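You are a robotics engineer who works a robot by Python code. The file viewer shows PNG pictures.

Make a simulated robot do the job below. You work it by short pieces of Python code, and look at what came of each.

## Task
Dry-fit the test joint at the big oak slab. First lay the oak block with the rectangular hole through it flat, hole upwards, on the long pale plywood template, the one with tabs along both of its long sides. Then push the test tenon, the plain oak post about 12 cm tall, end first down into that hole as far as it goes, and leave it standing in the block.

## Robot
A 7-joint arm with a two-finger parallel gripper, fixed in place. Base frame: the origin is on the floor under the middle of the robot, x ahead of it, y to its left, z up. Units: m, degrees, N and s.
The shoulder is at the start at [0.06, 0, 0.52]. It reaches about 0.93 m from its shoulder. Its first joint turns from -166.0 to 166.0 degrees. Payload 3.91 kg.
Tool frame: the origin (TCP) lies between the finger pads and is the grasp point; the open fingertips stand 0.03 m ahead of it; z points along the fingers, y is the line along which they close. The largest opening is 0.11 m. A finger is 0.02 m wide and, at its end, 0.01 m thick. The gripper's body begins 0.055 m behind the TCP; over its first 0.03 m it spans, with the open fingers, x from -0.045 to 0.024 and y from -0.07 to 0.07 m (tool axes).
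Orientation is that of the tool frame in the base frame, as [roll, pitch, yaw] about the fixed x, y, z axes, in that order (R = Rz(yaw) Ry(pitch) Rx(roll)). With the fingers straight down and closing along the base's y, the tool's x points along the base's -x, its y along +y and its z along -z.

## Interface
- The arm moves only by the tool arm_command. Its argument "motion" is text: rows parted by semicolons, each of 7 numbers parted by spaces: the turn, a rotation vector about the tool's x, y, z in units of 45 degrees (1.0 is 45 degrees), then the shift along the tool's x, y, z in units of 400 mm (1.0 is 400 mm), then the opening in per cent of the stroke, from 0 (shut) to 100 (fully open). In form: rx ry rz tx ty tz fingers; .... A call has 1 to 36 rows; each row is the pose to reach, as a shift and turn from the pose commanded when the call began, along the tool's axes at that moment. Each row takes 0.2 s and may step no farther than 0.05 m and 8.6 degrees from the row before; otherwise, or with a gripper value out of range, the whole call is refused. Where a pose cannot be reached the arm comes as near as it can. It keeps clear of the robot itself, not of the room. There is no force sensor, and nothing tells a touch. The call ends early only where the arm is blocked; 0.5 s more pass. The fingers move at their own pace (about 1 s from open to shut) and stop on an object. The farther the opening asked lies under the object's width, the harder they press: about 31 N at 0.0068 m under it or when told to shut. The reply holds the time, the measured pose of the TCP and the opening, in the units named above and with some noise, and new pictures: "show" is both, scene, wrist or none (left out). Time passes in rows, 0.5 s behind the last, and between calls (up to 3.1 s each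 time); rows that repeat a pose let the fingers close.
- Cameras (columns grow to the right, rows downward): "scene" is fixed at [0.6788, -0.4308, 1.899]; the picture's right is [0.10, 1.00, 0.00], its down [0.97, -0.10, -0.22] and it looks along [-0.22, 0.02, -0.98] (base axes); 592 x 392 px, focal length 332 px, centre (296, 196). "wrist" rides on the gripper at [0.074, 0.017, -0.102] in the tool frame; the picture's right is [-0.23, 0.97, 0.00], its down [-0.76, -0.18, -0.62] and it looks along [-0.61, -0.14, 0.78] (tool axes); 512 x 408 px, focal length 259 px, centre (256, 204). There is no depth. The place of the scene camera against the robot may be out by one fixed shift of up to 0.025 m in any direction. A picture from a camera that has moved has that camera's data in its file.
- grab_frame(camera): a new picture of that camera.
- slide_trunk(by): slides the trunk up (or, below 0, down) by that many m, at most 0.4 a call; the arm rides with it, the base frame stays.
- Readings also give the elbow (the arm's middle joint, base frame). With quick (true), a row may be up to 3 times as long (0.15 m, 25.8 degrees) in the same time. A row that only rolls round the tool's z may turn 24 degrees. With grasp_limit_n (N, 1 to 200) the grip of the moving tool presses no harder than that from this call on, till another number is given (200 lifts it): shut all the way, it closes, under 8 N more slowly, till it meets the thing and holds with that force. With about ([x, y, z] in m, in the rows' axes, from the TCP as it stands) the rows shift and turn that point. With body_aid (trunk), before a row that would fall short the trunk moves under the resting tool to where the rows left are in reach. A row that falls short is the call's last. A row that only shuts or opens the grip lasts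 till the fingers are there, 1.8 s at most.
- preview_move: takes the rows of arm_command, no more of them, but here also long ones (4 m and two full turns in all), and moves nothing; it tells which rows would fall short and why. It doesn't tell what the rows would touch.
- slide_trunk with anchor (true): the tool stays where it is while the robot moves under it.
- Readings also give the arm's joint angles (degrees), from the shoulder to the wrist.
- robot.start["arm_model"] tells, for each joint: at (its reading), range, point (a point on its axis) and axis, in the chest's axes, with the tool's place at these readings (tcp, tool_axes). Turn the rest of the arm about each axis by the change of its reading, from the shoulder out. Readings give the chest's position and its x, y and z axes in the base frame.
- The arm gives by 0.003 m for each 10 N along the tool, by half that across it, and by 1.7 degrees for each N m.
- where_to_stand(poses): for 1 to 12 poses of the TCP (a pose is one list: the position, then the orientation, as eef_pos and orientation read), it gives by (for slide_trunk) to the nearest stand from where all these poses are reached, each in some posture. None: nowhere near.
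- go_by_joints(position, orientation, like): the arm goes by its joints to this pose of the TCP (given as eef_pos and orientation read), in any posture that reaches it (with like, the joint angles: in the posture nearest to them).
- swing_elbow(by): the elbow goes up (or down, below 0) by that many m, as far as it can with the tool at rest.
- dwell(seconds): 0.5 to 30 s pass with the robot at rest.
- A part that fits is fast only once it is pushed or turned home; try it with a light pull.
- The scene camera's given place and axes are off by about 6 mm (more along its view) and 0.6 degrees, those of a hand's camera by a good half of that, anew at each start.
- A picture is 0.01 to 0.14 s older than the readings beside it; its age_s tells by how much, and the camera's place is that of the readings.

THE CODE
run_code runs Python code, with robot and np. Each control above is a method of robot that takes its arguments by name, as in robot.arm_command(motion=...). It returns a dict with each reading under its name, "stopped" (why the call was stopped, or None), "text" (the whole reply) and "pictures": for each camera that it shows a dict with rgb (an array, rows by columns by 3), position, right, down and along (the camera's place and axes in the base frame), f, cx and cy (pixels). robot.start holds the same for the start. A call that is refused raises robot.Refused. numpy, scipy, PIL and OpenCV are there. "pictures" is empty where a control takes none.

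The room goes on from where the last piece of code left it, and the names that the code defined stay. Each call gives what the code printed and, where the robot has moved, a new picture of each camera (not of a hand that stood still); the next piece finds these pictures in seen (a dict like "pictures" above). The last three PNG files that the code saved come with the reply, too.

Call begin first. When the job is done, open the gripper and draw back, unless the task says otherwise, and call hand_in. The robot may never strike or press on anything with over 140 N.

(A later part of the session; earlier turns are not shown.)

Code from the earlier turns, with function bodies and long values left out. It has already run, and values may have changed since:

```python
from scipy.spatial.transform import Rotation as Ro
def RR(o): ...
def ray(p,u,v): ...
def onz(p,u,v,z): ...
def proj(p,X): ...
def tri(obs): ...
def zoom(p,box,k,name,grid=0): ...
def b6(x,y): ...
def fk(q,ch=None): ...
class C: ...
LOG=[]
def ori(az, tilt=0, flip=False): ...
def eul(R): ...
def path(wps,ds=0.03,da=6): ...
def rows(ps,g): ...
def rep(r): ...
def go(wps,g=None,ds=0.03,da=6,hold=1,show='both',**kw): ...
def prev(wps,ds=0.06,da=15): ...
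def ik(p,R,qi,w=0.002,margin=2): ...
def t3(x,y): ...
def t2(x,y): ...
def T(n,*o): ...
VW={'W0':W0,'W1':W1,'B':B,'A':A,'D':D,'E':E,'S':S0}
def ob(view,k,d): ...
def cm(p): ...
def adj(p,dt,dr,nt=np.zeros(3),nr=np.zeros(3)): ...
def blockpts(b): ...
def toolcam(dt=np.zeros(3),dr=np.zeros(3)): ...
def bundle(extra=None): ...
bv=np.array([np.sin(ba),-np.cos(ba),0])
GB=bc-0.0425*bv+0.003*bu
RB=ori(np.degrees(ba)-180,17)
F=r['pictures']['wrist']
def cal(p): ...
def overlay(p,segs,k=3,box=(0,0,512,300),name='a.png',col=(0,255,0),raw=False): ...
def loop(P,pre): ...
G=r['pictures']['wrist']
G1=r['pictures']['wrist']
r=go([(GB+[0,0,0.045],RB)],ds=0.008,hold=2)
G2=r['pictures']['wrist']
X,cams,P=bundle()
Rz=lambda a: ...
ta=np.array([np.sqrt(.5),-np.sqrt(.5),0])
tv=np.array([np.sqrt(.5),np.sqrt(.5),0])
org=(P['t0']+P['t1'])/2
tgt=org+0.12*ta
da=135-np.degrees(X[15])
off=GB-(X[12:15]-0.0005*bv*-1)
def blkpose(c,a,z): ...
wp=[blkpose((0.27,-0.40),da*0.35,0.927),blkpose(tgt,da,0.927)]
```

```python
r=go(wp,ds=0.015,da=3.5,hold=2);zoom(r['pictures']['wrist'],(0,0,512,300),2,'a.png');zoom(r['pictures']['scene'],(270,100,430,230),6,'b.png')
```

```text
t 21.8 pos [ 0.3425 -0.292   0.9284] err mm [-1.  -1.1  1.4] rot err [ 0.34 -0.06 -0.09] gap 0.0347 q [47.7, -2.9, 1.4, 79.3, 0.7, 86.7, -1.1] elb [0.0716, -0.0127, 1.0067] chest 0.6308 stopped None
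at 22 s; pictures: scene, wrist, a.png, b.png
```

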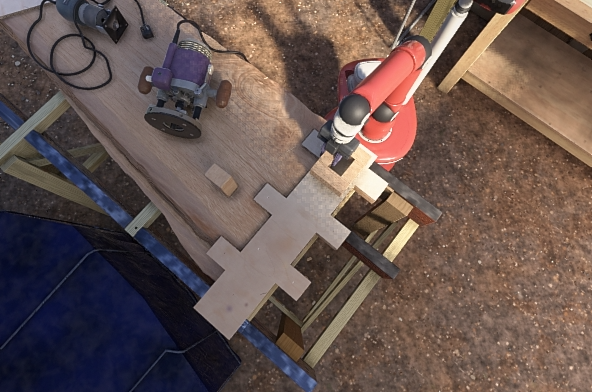

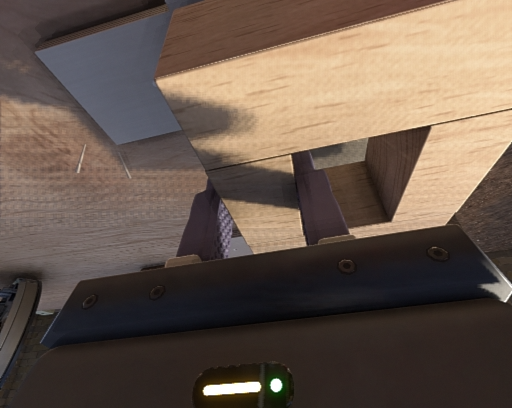

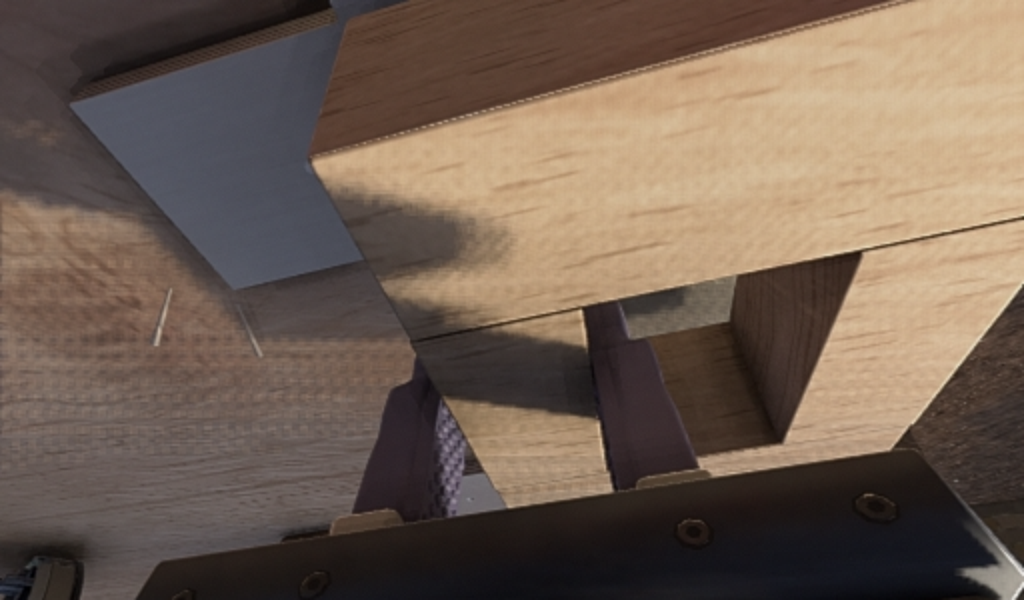

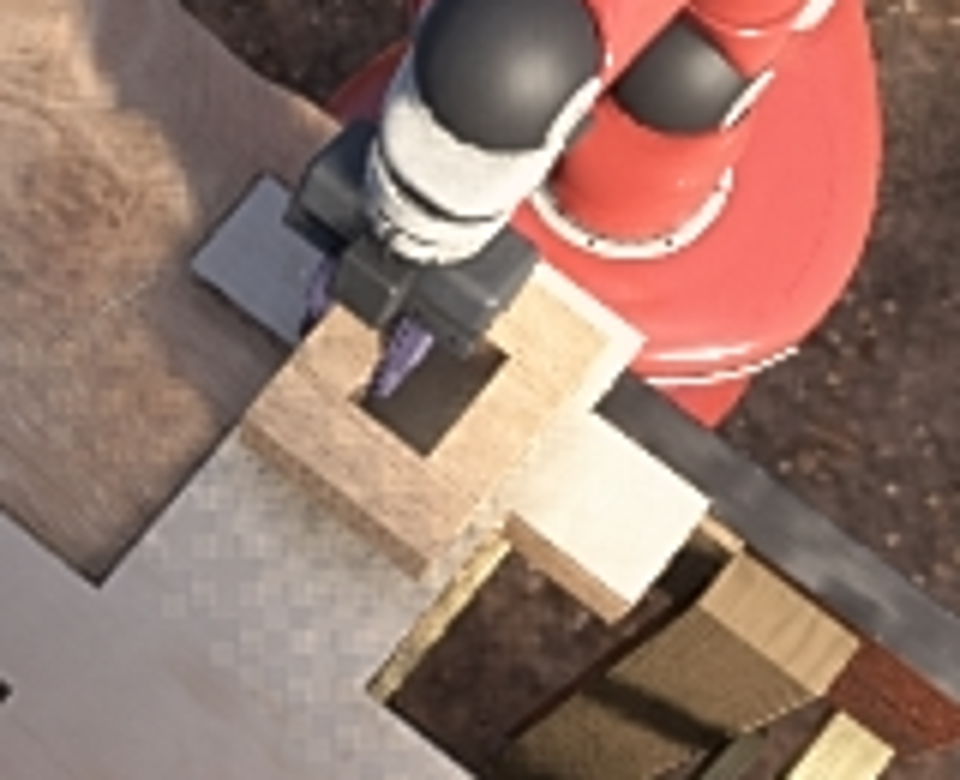

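```python
Hh=r['pictures']['wrist'];VW['H']=Hh
ob('H',2,dict(t26=(69,103),t25=(234,290),st=(261,356)))
c=cal(Hh);p=onz(c,69/2,103/2,0.8496)
print(p,[ (h,(proj(c,p-[0,0,h])*2).round(0)) for h in (0.009,0.012,0.015,0.018)])
zoom(Hh,(20,0,180,70),8,'a.png')
PB,RPB=blkpose(tgt,da,0.8935)
r=go([(PB+[0,0,0.008],RPB)],ds=0.008,hold=1,show=None)
r=go([(PB,RPB)],ds=0.002,hold=2);zoom(r['pictures']['wrist'],(0,0,512,300),2,'b.png')
```

```text
[ 0.2227934  -0.32446658  0.8496    ] [(0.009, array([82., 88.])), (0.012, array([87., 83.])), (0.015, array([91., 78.])), (0.018, array([95., 73.]))]
t 23.2 pos [ 0.3432 -0.2904  0.9013] err mm [-0.3  0.5 -0.2] rot err [ 0.28  0.01 -0.12] gap 0.0347 q [47.4, -4.2, 1.2, 85.2, 0.7, 82.1, -1.1] elb [0.0677, -0.0077, 1.0088] chest 0.6308 stopped None
t 24.7 pos [ 0.3435 -0.2907  0.894 ] err mm [-0.   0.2  0.5] rot err [ 0.28  0.01 -0.12] gap 0.0347 q [47.4, -4.5, 1.2, 86.8, 0.7, 80.8, -1.1] elb [0.0662, -0.0036, 1.0053] chest 0.6308 stopped None
at 25 s; pictures: scene, wrist, a.png, b.png
```

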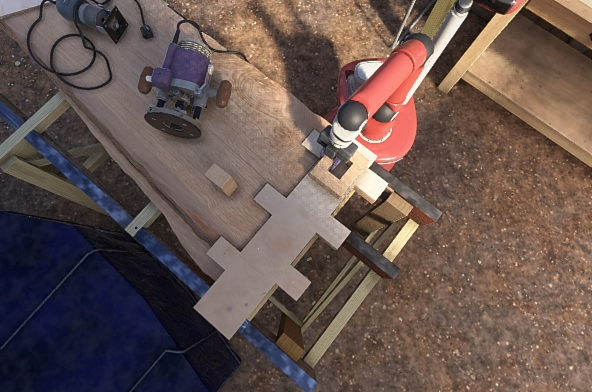

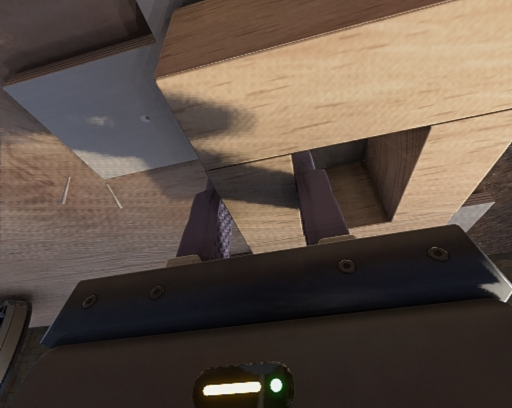

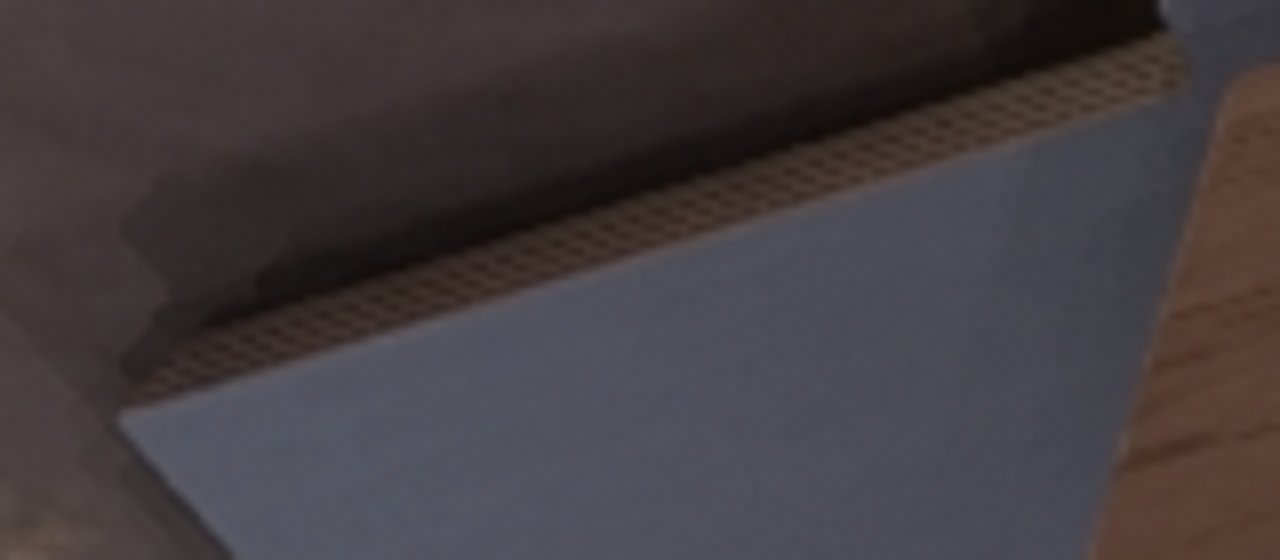

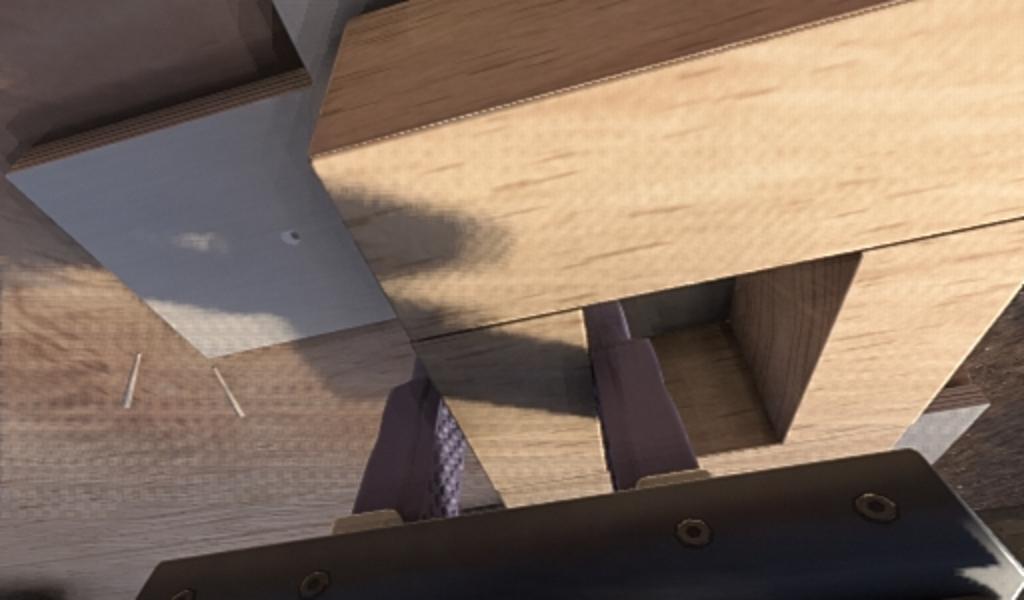

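```python
I1=r['pictures']['wrist']
PB=PB-[0,0,0.0015]
r=go([(PB,RPB)],ds=0.002,hold=2);I2=r['pictures']['wrist'];zoom(I2,(0,0,512,300),2,'a.png')
r=go([(PB,RPB)],g=52,hold=3);I3=r['pictures']['wrist'];zoom(I3,(0,0,512,300),2,'b.png')
```

```text
t 25.4 pos [ 0.3431 -0.2904  0.8935] err mm [-0.4  0.5  1.5] rot err [ 0.07 -0.07 -0.25] gap 0.0347 q [47.3, -4.7, 1.2, 87.0, 0.5, 80.6, -1.0] elb [0.0679, -0.0046, 1.0079] chest 0.6309 stopped None
t 26.8 pos [ 0.3434 -0.2886  0.8938] err mm [-0.1  2.3  1.8] rot err [ 0.14  0.14 -0.08] gap 0.0566 q [47.3, -4.7, 1.3, 87.3, 0.5, 80.4, -1.0] elb [0.0679, -0.0046, 1.0079] chest 0.6308 stopped None
at 27 s; pictures: scene, wrist, a.png, b.png
```

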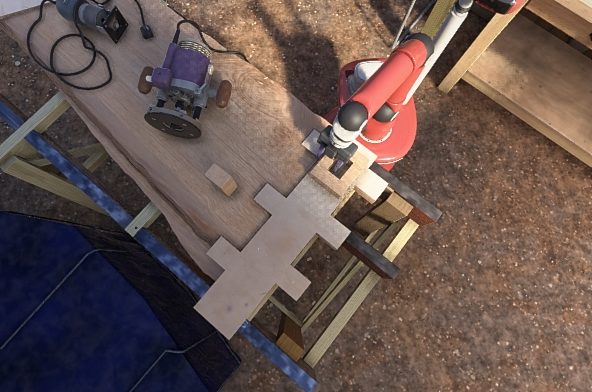

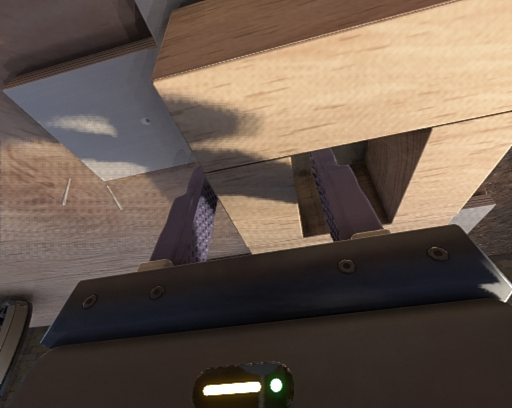

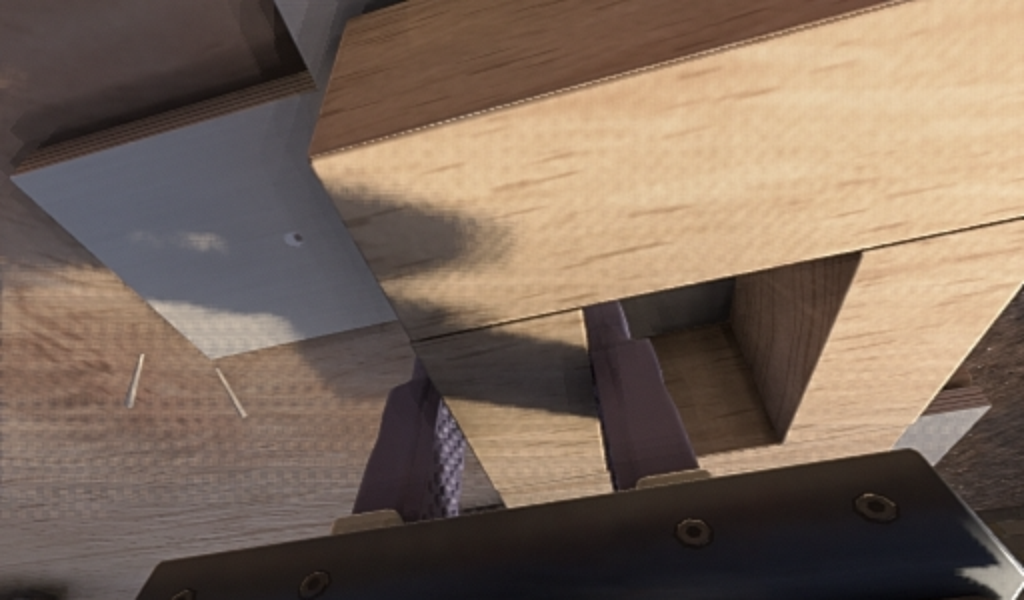

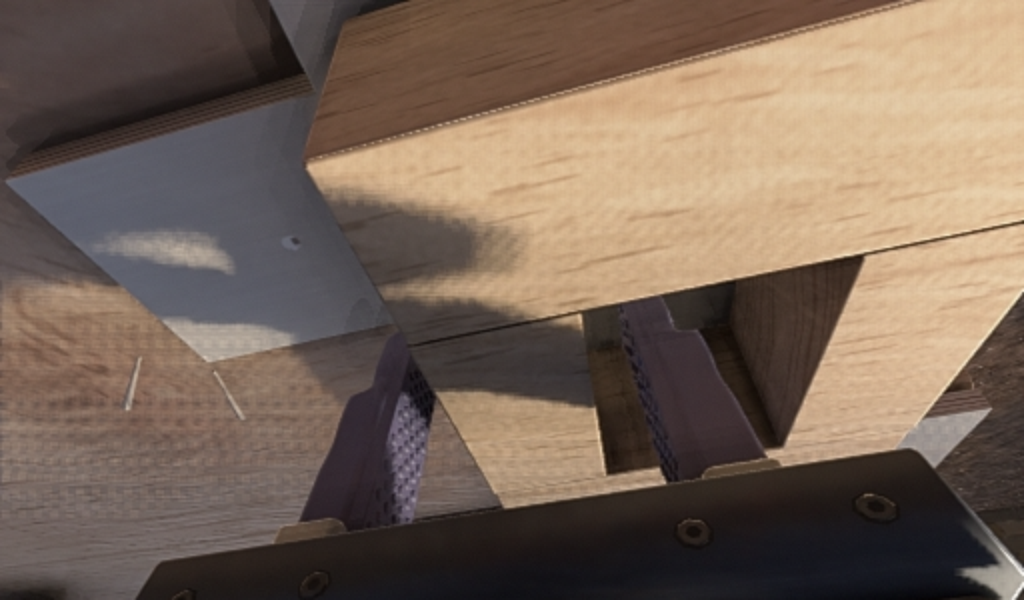

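```python
r=go([(PB+[0,0,0.06],RPB)],ds=0.012,hold=1,show=None)
r=go([(np.r_[tgt[:2]-0.005*ta[:2],0.985],ori(-45,20))],g=100,ds=0.02,hold=3);J=r['pictures']['wrist']
P2=blockpts([tgt[0],tgt[1],0.8996,np.radians(135),.149,.12,.07,.05,.05])
overlay(J,loop(P2,'c')+loop(P2,'h'),name='b.png');zoom(J,(0,0,512,300),3,'a.png');zoom(r['pictures']['scene'],(270,100,430,230),6,'c.png')
```

```text
t 28.2 pos [ 0.3428 -0.291   0.9531] err mm [-0.7 -0.1  1.1] rot err [ 0.14  0.14 -0.08] gap 0.0566 q [46.8, -1.4, 0.8, 73.4, 0.4, 91.1, -0.9] elb [0.0793, -0.0204, 1.0062] chest 0.6308 stopped None
t 29.5 pos [ 0.3708 -0.2579  0.9864] err mm [-0.9  0.5  1.4] rot err [ 0.27 -0.27  0.04] gap 0.1097 q [43.3, -0.9, 4.3, 67.4, -1.7, 93.6, 5.7] elb [0.0834, -0.0183, 1.0039] chest 0.6308 stopped None
at 30 s; pictures: scene, wrist, b.png, a.png, c.png
```

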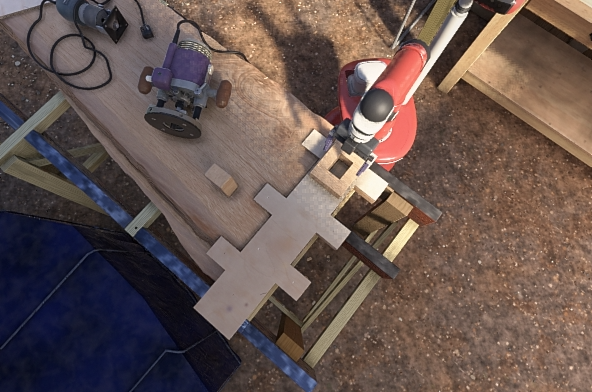

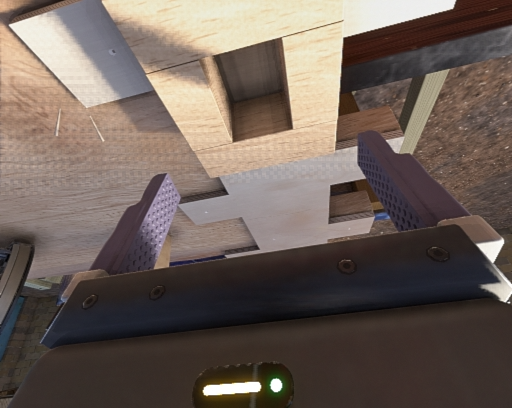

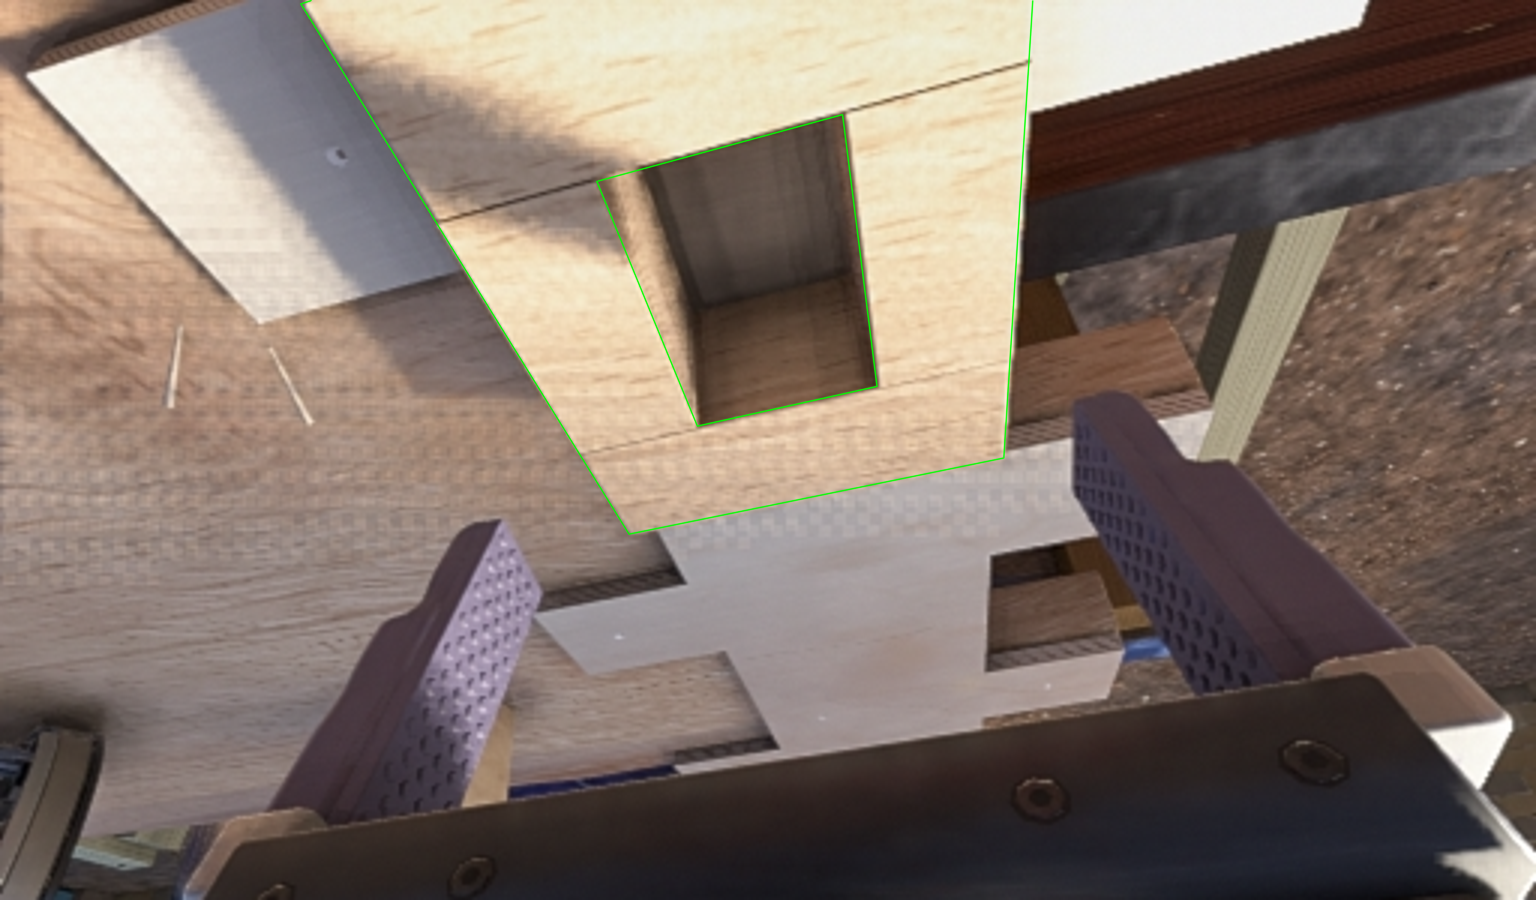

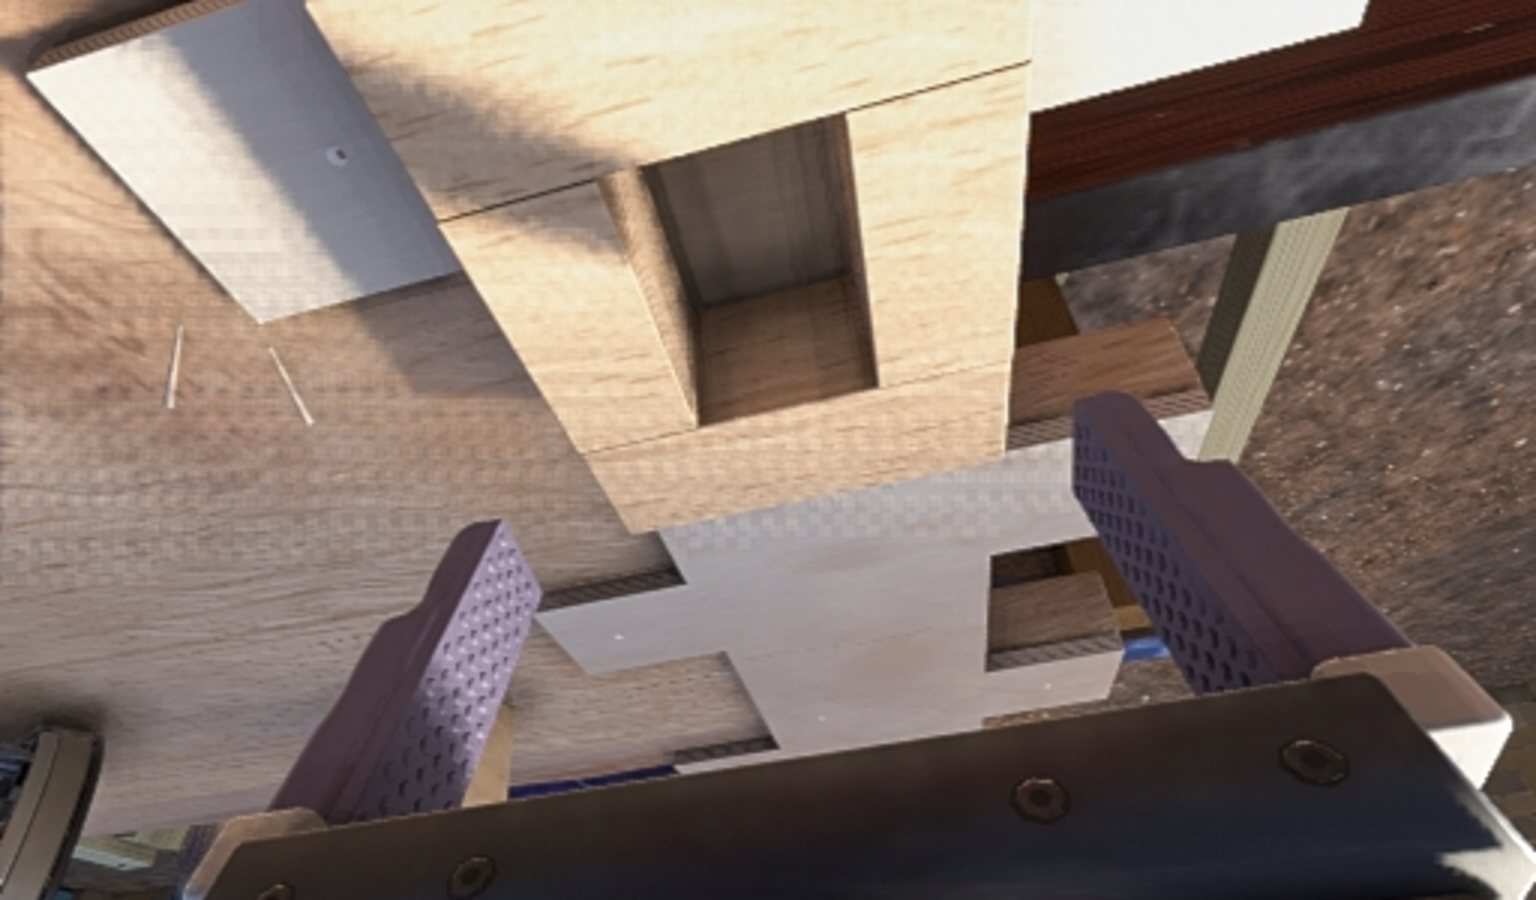

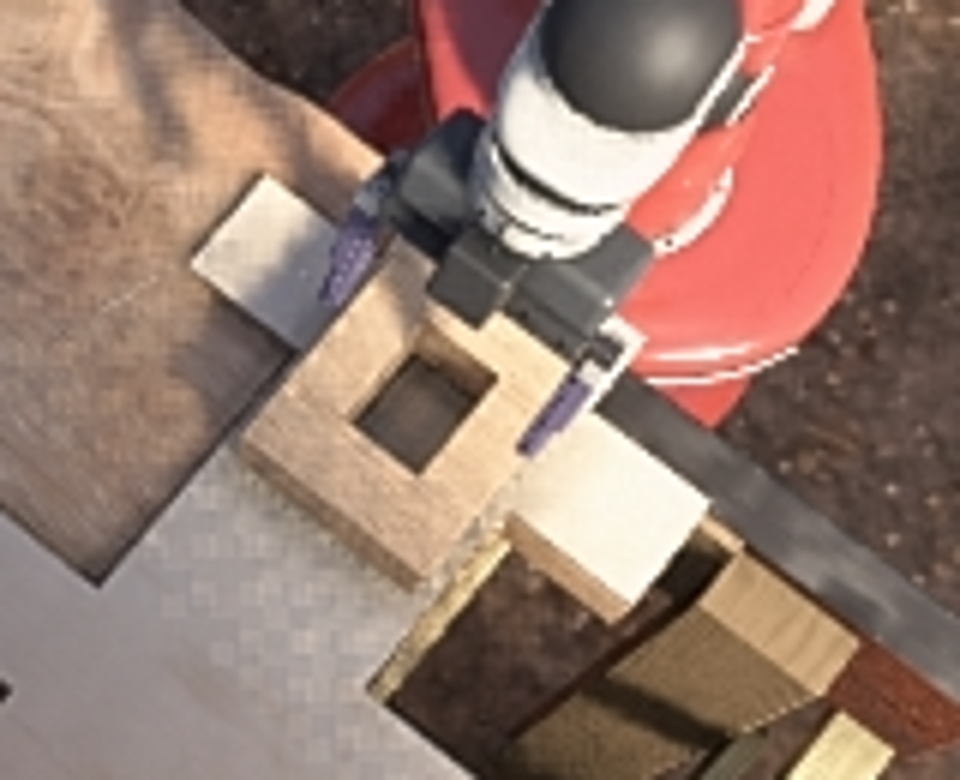

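```python
cs=cams['S']
TT=np.array([onz(cs,*b6(*q),0.9585) for q in [(268,500),(368,580),(308,648),(208,568)]]);print(TT.round(4),TT.mean(0),np.linalg.norm(TT-np.roll(TT,1,0),axis=1))
def boxpts(x,y,a,L,W,z0,h):
    u=np.array([np.cos(a),np.sin(a),0]);v=np.array([np.sin(a),-np.cos(a),0]);c=np.array([x,y,z0]);Q={}
    for i,(su,sv) in enumerate([(-1,-1),(1,-1),(1,1),(-1,1)]):
        Q['b%d'%i]=c+su*L/2*u+sv*W/2*v;Q['t%d'%i]=Q['b%d'%i]+[0,0,h]
    return Q
def boxsegs(Q): return loop(Q,'b')+loop(Q,'t')+[(Q['b%d'%i],Q['t%d'%i]) for i in range(4)]
tc_=TT.mean(0)
Q=boxpts(tc_[0],tc_[1],np.radians(45),0.066,0.046,0.8385,0.12)
overlay(cams['A'],boxsegs(Q),k=8,box=(220,160,330,260),raw=True,name='a.png')
overlay(cams['B'],boxsegs(Q),k=8,box=(0,180,110,280),raw=True,name='b.png')
overlay(cams['E'],boxsegs(Q),k=5,box=(400,40,512,240),raw=True,name='c.png')
TG=np.array([tc_[0],tc_[1],0.93]);RT=ori(-45,58)
wp=[((0.34,-0.38,1.0),ori(-47,40)),(TG-0.13*RT[:,2],RT)]
print(wp[-1][0]);prev(wp+[(TG,RT),(TG+[0,0,0.03],RT)])
print(ik(TG,RT,C.last['joint angles']))
```

```text
[[ 0.3499 -0.6382  0.9585]
 [ 0.395  -0.5919  0.9585]
 [ 0.4261 -0.6225  0.9585]
 [ 0.3816 -0.6687  0.9585]] [ 0.38815551 -0.63035681  0.9585    ] [0.04400962 0.06466303 0.04364115 0.0641631 ]
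[ 0.31019964 -0.55240093  0.9988895 ]
every row is in reach
(array([ 72.8,  29. ,   9.6,  50.6,  19.1,  46.9, -27.9]), np.float64(0.0), np.float64(0.0), array([ 0.13, -0.2 ,  0.94]))
at 30 s; pictures: scene, wrist, a.png, b.png, c.png
```

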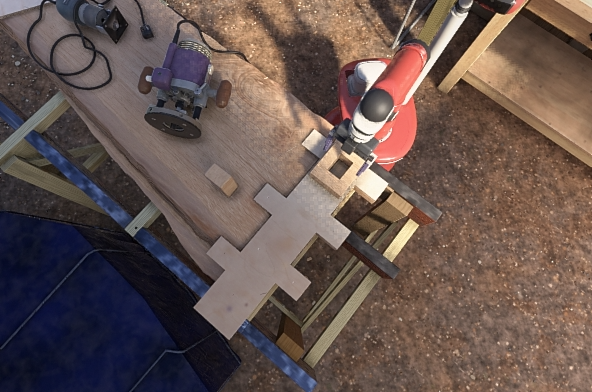

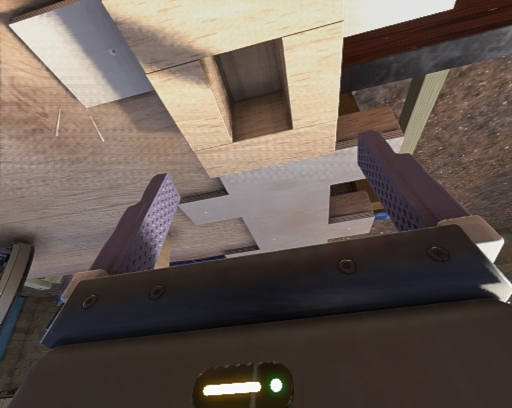

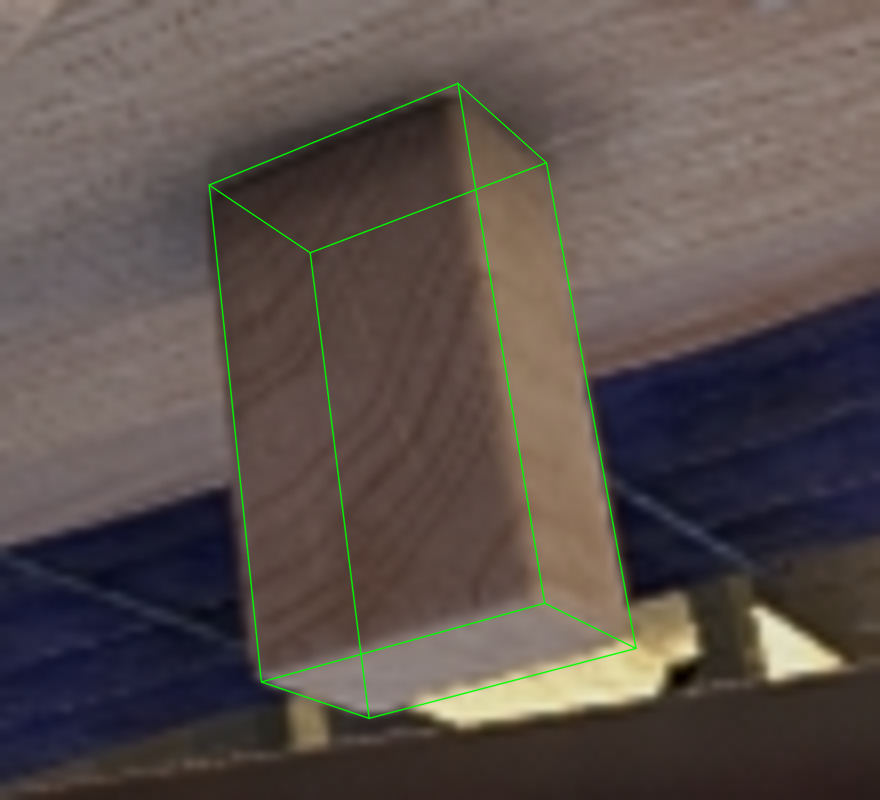

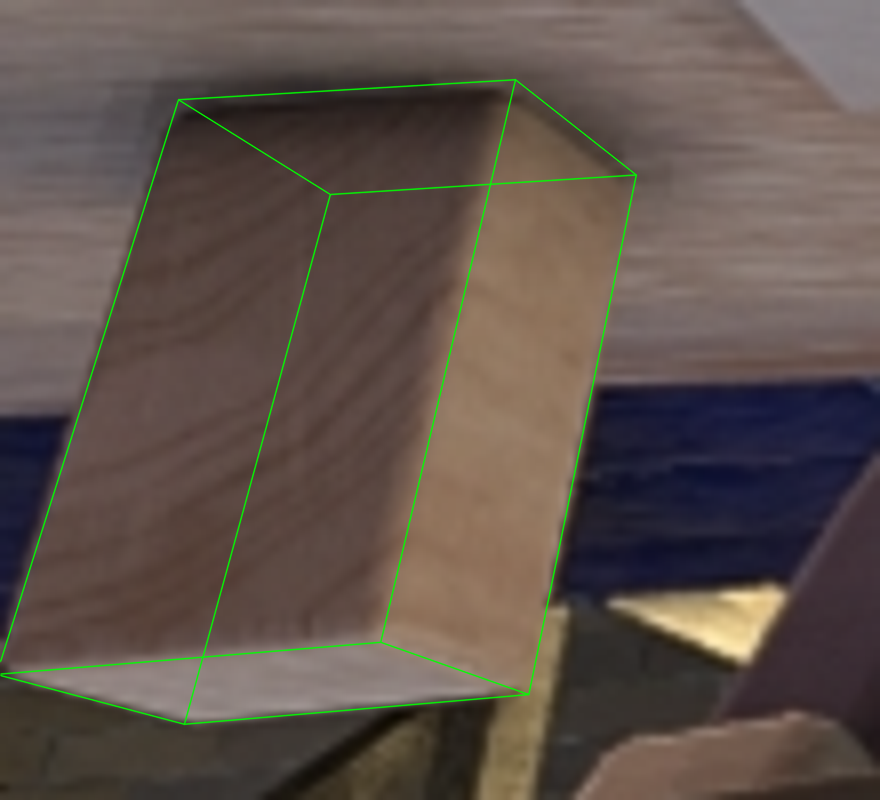

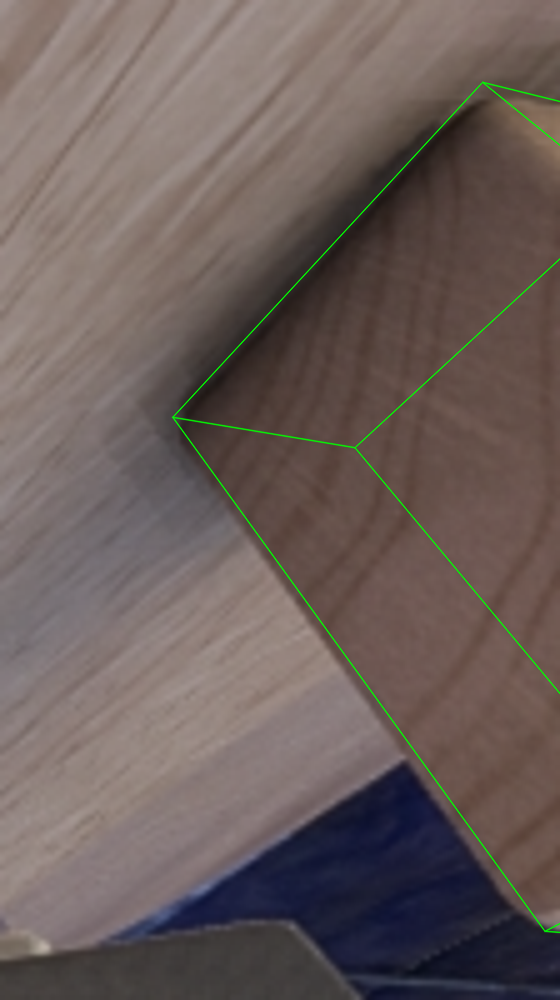

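```python
r=go(wp[:1],ds=0.025,da=5,hold=2);K=r['pictures']['wrist']
r=go(wp[1:],ds=0.02,da=4,hold=2);K2=r['pictures']['wrist']
overlay(K2,boxsegs(Q),name='a.png')
```

```text
t 31.3 pos [ 0.3384 -0.3801  0.9999] err mm [-1.6 -0.1 -0.1] rot err [-0.07 -0.07  0.1 ] gap 0.1097 q [50.4, -1.6, -5.9, 71.9, 6.4, 70.0, -9.5] elb [0.0729, -0.0248, 1.0054] chest 0.6308 stopped None
t 34.3 pos [ 0.3107 -0.5528  0.9974] err mm [ 0.5 -0.4 -1.5] rot err [ 0.3  -0.16  0.01] gap 0.1097 q [68.8, 13.0, -6.5, 63.1, 33.1, 54.2, -36.4] elb [0.0997, -0.1142, 0.9871] chest 0.6307 stopped None
at 34 s; pictures: scene, wrist, a.png
```

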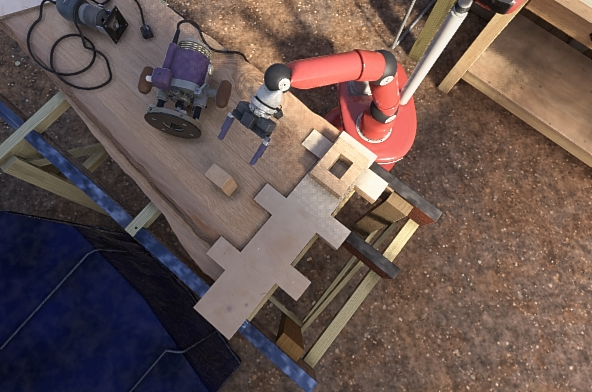

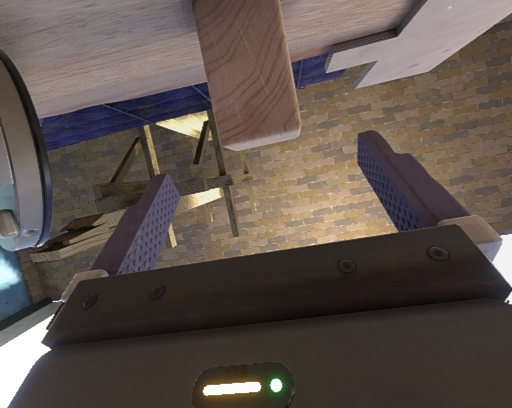

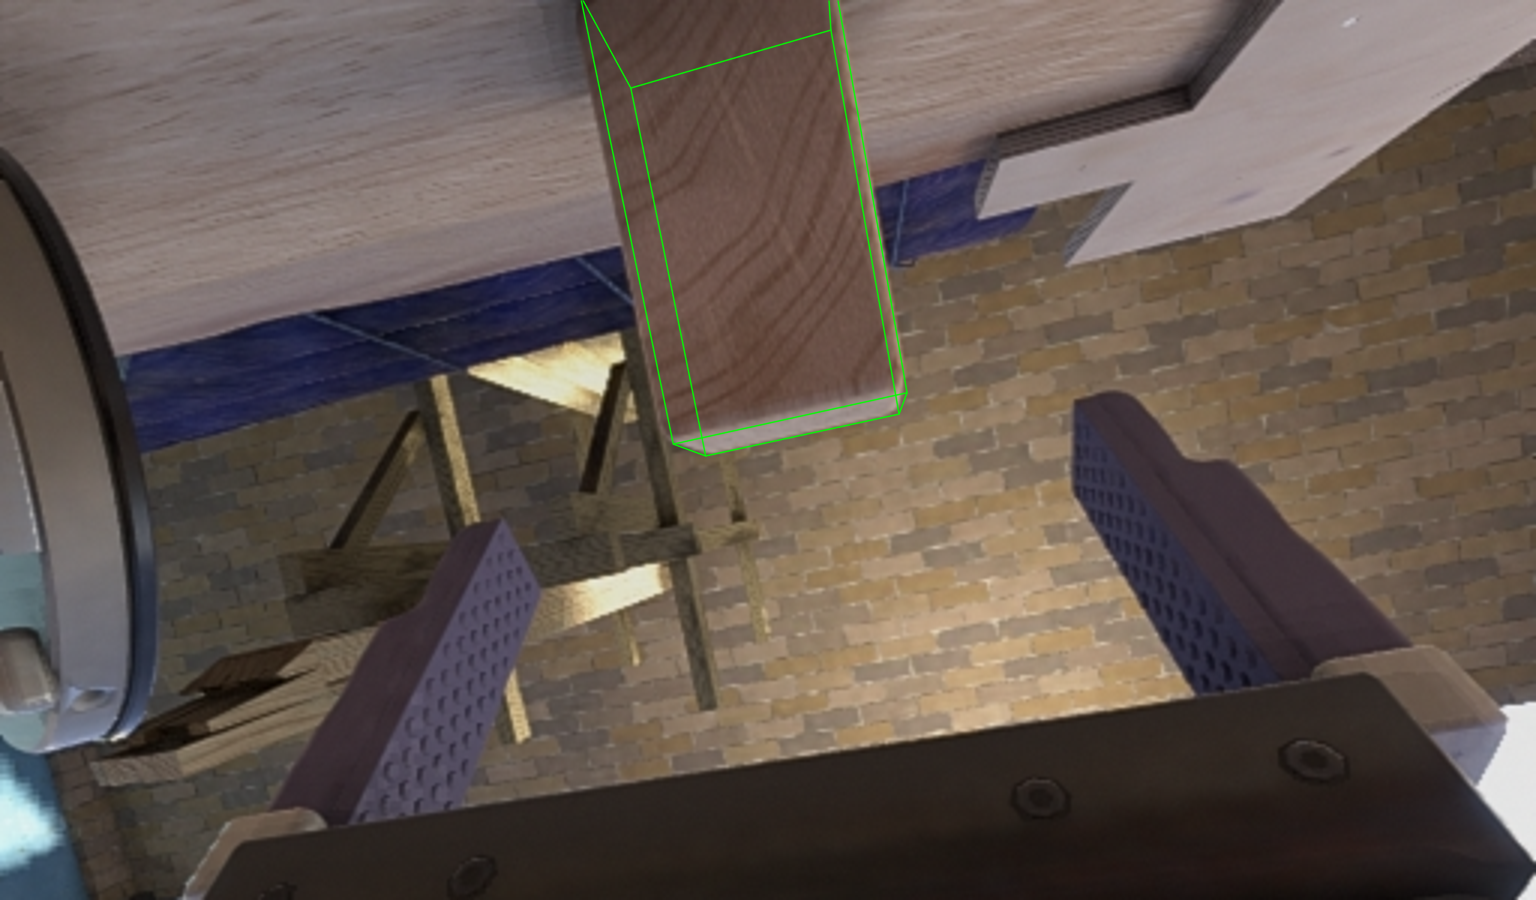

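```python
TG=np.array([0.3880,-0.6304,0.931])-0.003*ta
r=go([(TG-0.05*RT[:,2],RT)],ds=0.015,hold=1,show=None)
r=go([(TG,RT)],ds=0.01,hold=2);L1=r['pictures']['wrist']
overlay(L1,boxsegs(Q),name='a.png',k=2);zoom(r['pictures']['scene'],(170,40,430,230),4,'c.png')
```

```text
t 36.8 pos [ 0.356  -0.5982  0.9583] err mm [0.1 0.1 0.8] rot err [ 0.3  -0.16  0.01] gap 0.1097 q [66.4, 21.3, -6.1, 58.0, 32.3, 49.8, -35.2] elb [0.1222, -0.1596, 0.963] chest 0.6299 stopped None
t 38.4 pos [ 0.3847 -0.6287  0.9316] err mm [-1.2 -0.4  0.6] rot err [ 0.22 -0.23  0.11] gap 0.1097 q [65.0, 27.9, -6.1, 52.3, 31.7, 48.3, -33.7] elb [0.1449, -0.1917, 0.9421] chest 0.6299 stopped None
at 38 s; pictures: scene, wrist, a.png, c.png
```

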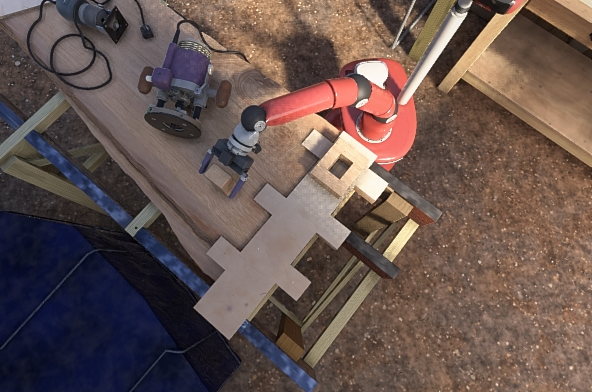

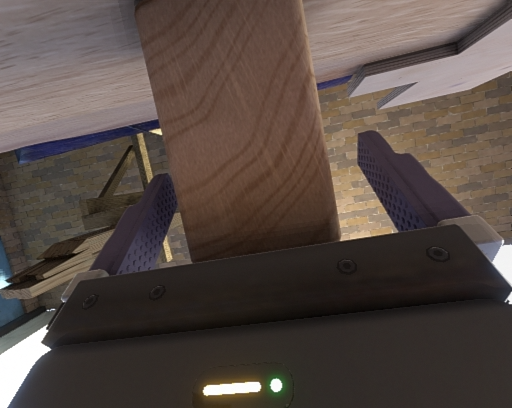

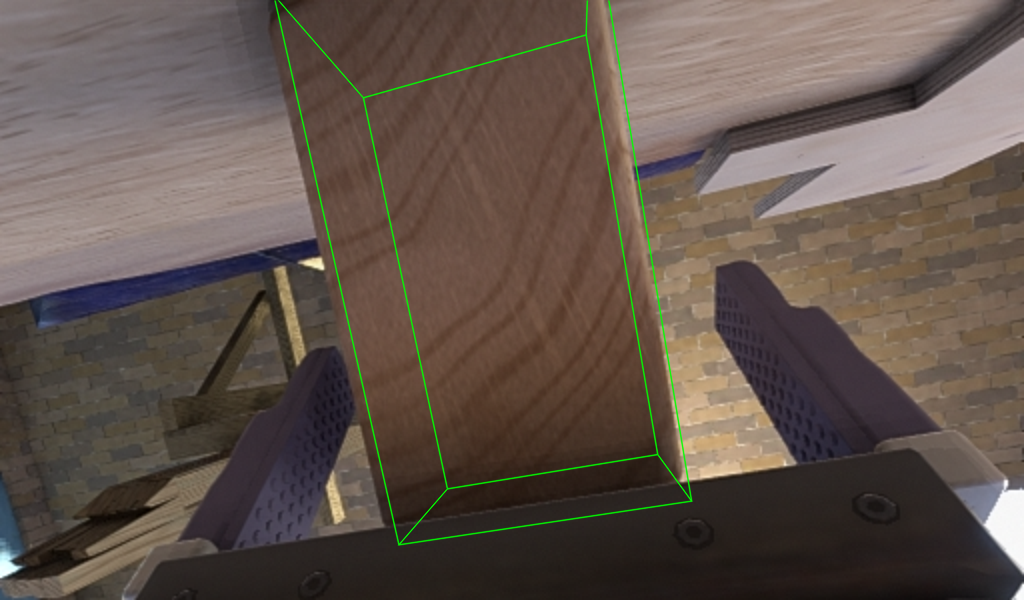

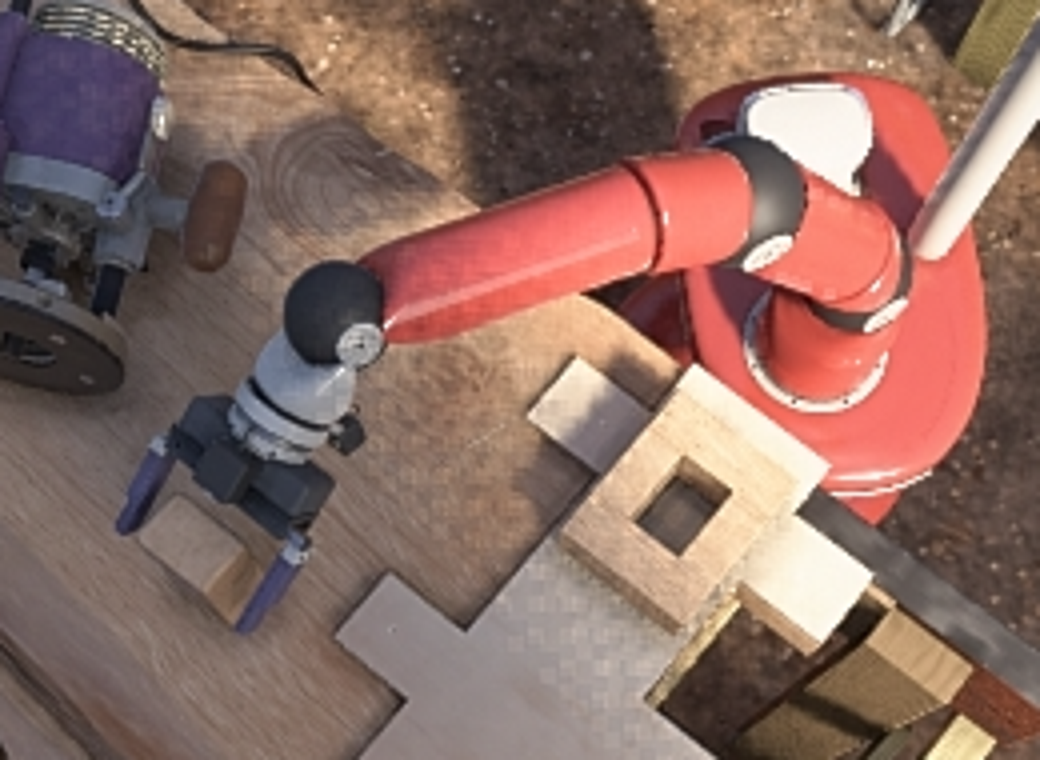

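```python
print([onz(cal(Hh),x/2,y/2,0.8385).round(3) for x,y in [(156,345),(170,290),(261,356)]])
r=go([(TG,RT)],g=0,hold=3);L2=r['pictures']['wrist']
r=go([(TG+[0,0,0.03],RT)],ds=0.008,hold=2);L3=r['pictures']['wrist']
overlay(L2,boxsegs(Q),name='a.png',k=2);zoom(L3,(0,0,512,300),2,'b.png')
QC=np.array([0.25,-0.485,0.931]);RT2=ori(-20,58)
TG2=QC-0.003*np.array([np.cos(np.radians(-20)),np.sin(np.radians(-20)),0])
wp=[(np.array([0.32,-0.54,0.961]),ori(-36,58)),(TG2+[0,0,0.03],RT2)]
prev(wp+[(TG2,RT2),(TG2-0.09*RT2[:,2],RT2)])
print(ik(TG2,RT2,C.last['joint angles']))
```

```text
[array([ 0.247, -0.436,  0.838]), array([ 0.25 , -0.397,  0.838]), array([ 0.289, -0.422,  0.838])]
t 39.8 pos [ 0.386  -0.6285  0.9313] err mm [ 0.1 -0.2  0.3] rot err [ 0.26 -0.12  0.02] gap 0.07 q [64.9, 28.1, -6.2, 51.9, 31.6, 48.5, -33.5] elb [0.1464, -0.1899, 0.9417] chest 0.6299 stopped None
t 41.2 pos [ 0.3864 -0.6273  0.9593] err mm [ 0.5  1.  -1.7] rot err [ 0.22 -0.08  0.04] gap 0.0699 q [64.9, 30.6, -7.4, 42.6, 30.1, 54.7, -29.7] elb [0.1507, -0.2048, 0.9337] chest 0.6299 stopped None
every row is in reach
(array([ 77.4,   6.5, -10.6,  82.7,  56.9,  71.9, -77.1]), np.float64(0.0), np.float64(0.0), array([ 0.07, -0.08,  1.  ]))
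at 41 s; pictures: scene, wrist, a.png, b.png
```

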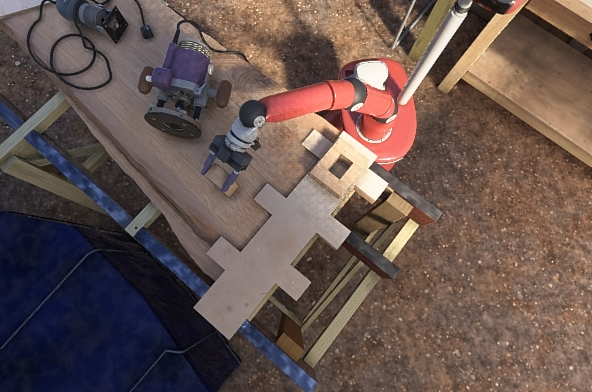

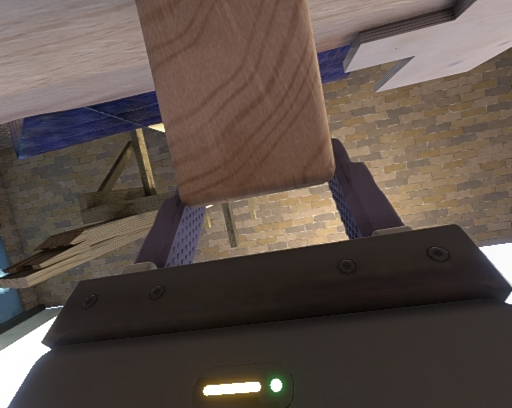

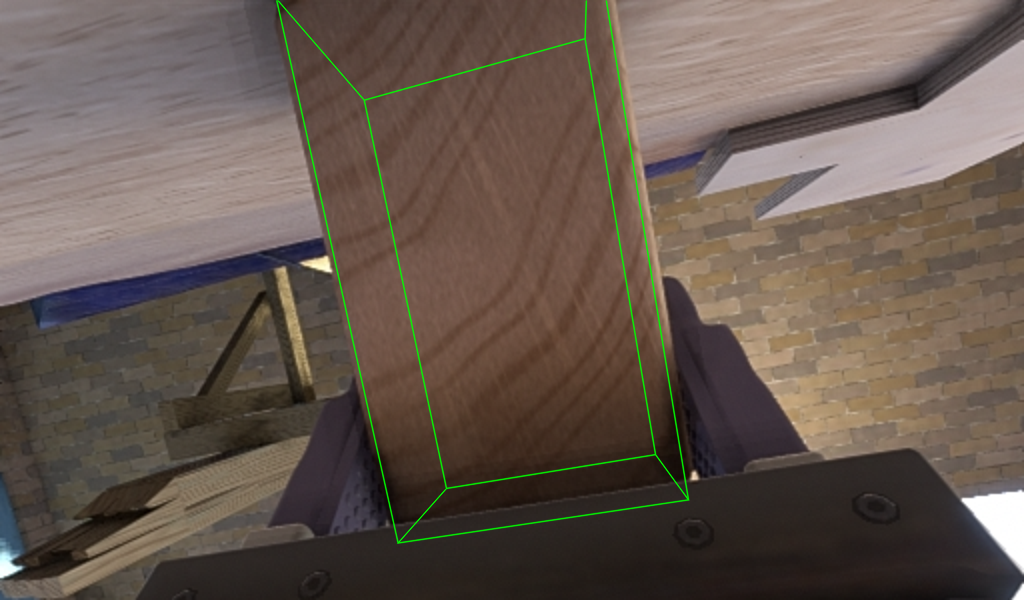

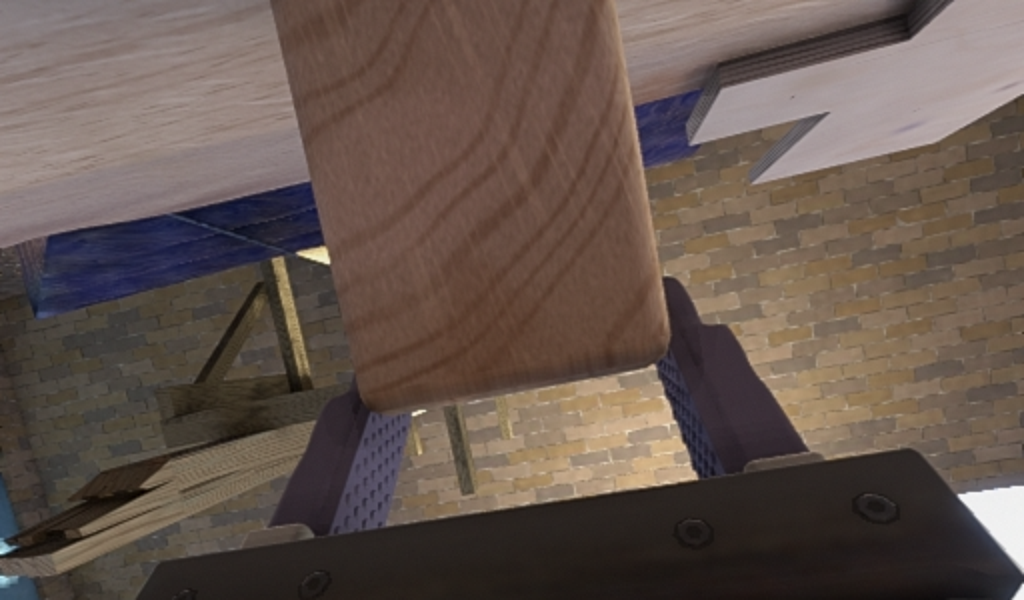

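```python
for x in LOG[-3:]: print(x['text'],'\n')
overlay(L3,boxsegs(Q),name='a.png',k=4,box=(120,60,420,280))
zoom(L2,(120,60,420,280),4,'b.png')
zoom(seen['scene'],(190,130,270,210),12,'c.png')
```

```text
time: 38.4
eef_pos: [0.3847, -0.6287, 0.9316]
orientation: [179.4, 58.0, 134.6]
finger_gap: 0.1097
joint angles: [65.0, 27.9, -6.1, 52.3, 31.7, 48.3, -33.7]
elbow: [0.1449, -0.1917, 0.9421]
joints allow a turn about the tool's z of: [210.0, -150.0]
trunk travel left (down, up): [-0.185, 0.005]
chest position: [-0.0006, -0.0015, 0.6299]
chest axes: [[1.0, 0.0, -0.0009], [0.0, 1.0, 0.0018], [0.0009, -0.0018, 1.0]] 

time: 39.8
eef_pos: [0.386, -0.6285, 0.9313]
orientation: [179.5, 57.9, 134.6]
finger_gap: 0.07
joint angles: [64.9, 28.1, -6.2, 51.9, 31.6, 48.5, -33.5]
elbow: [0.1464, -0.1899, 0.9417]
joints allow a turn about the tool's z of: [210.0, -150.0]
trunk travel left (down, up): [-0.185, 0.005]
chest position: [-0.0005, -0.0015, 0.6299]
chest axes: [[1.0, 0.0, -0.0009], [0.0, 1.0, 0.002], [0.0009, -0.002, 1.0]] 

time: 41.2
eef_pos: [0.3864, -0.6273, 0.9593]
orientation: [179.6, 57.9, 134.7]
finger_gap: 0.0699
joint angles: [64.9, 30.6, -7.4, 42.6, 30.1, 54.7, -29.7]
elbow: [0.1507, -0.2048, 0.9337]
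joints allow a turn about the tool's z of: [210.0, -150.0]
trunk travel left (down, up): [-0.185, 0.005]
chest position: [-0.0005, -0.0016, 0.6299]
chest axes: [[1.0, 0.0, -0.0009], [0.0, 1.0, 0.002], [0.0009, -0.002, 1.0]]
at 41 s; pictures: a.png, b.png, c.png
```

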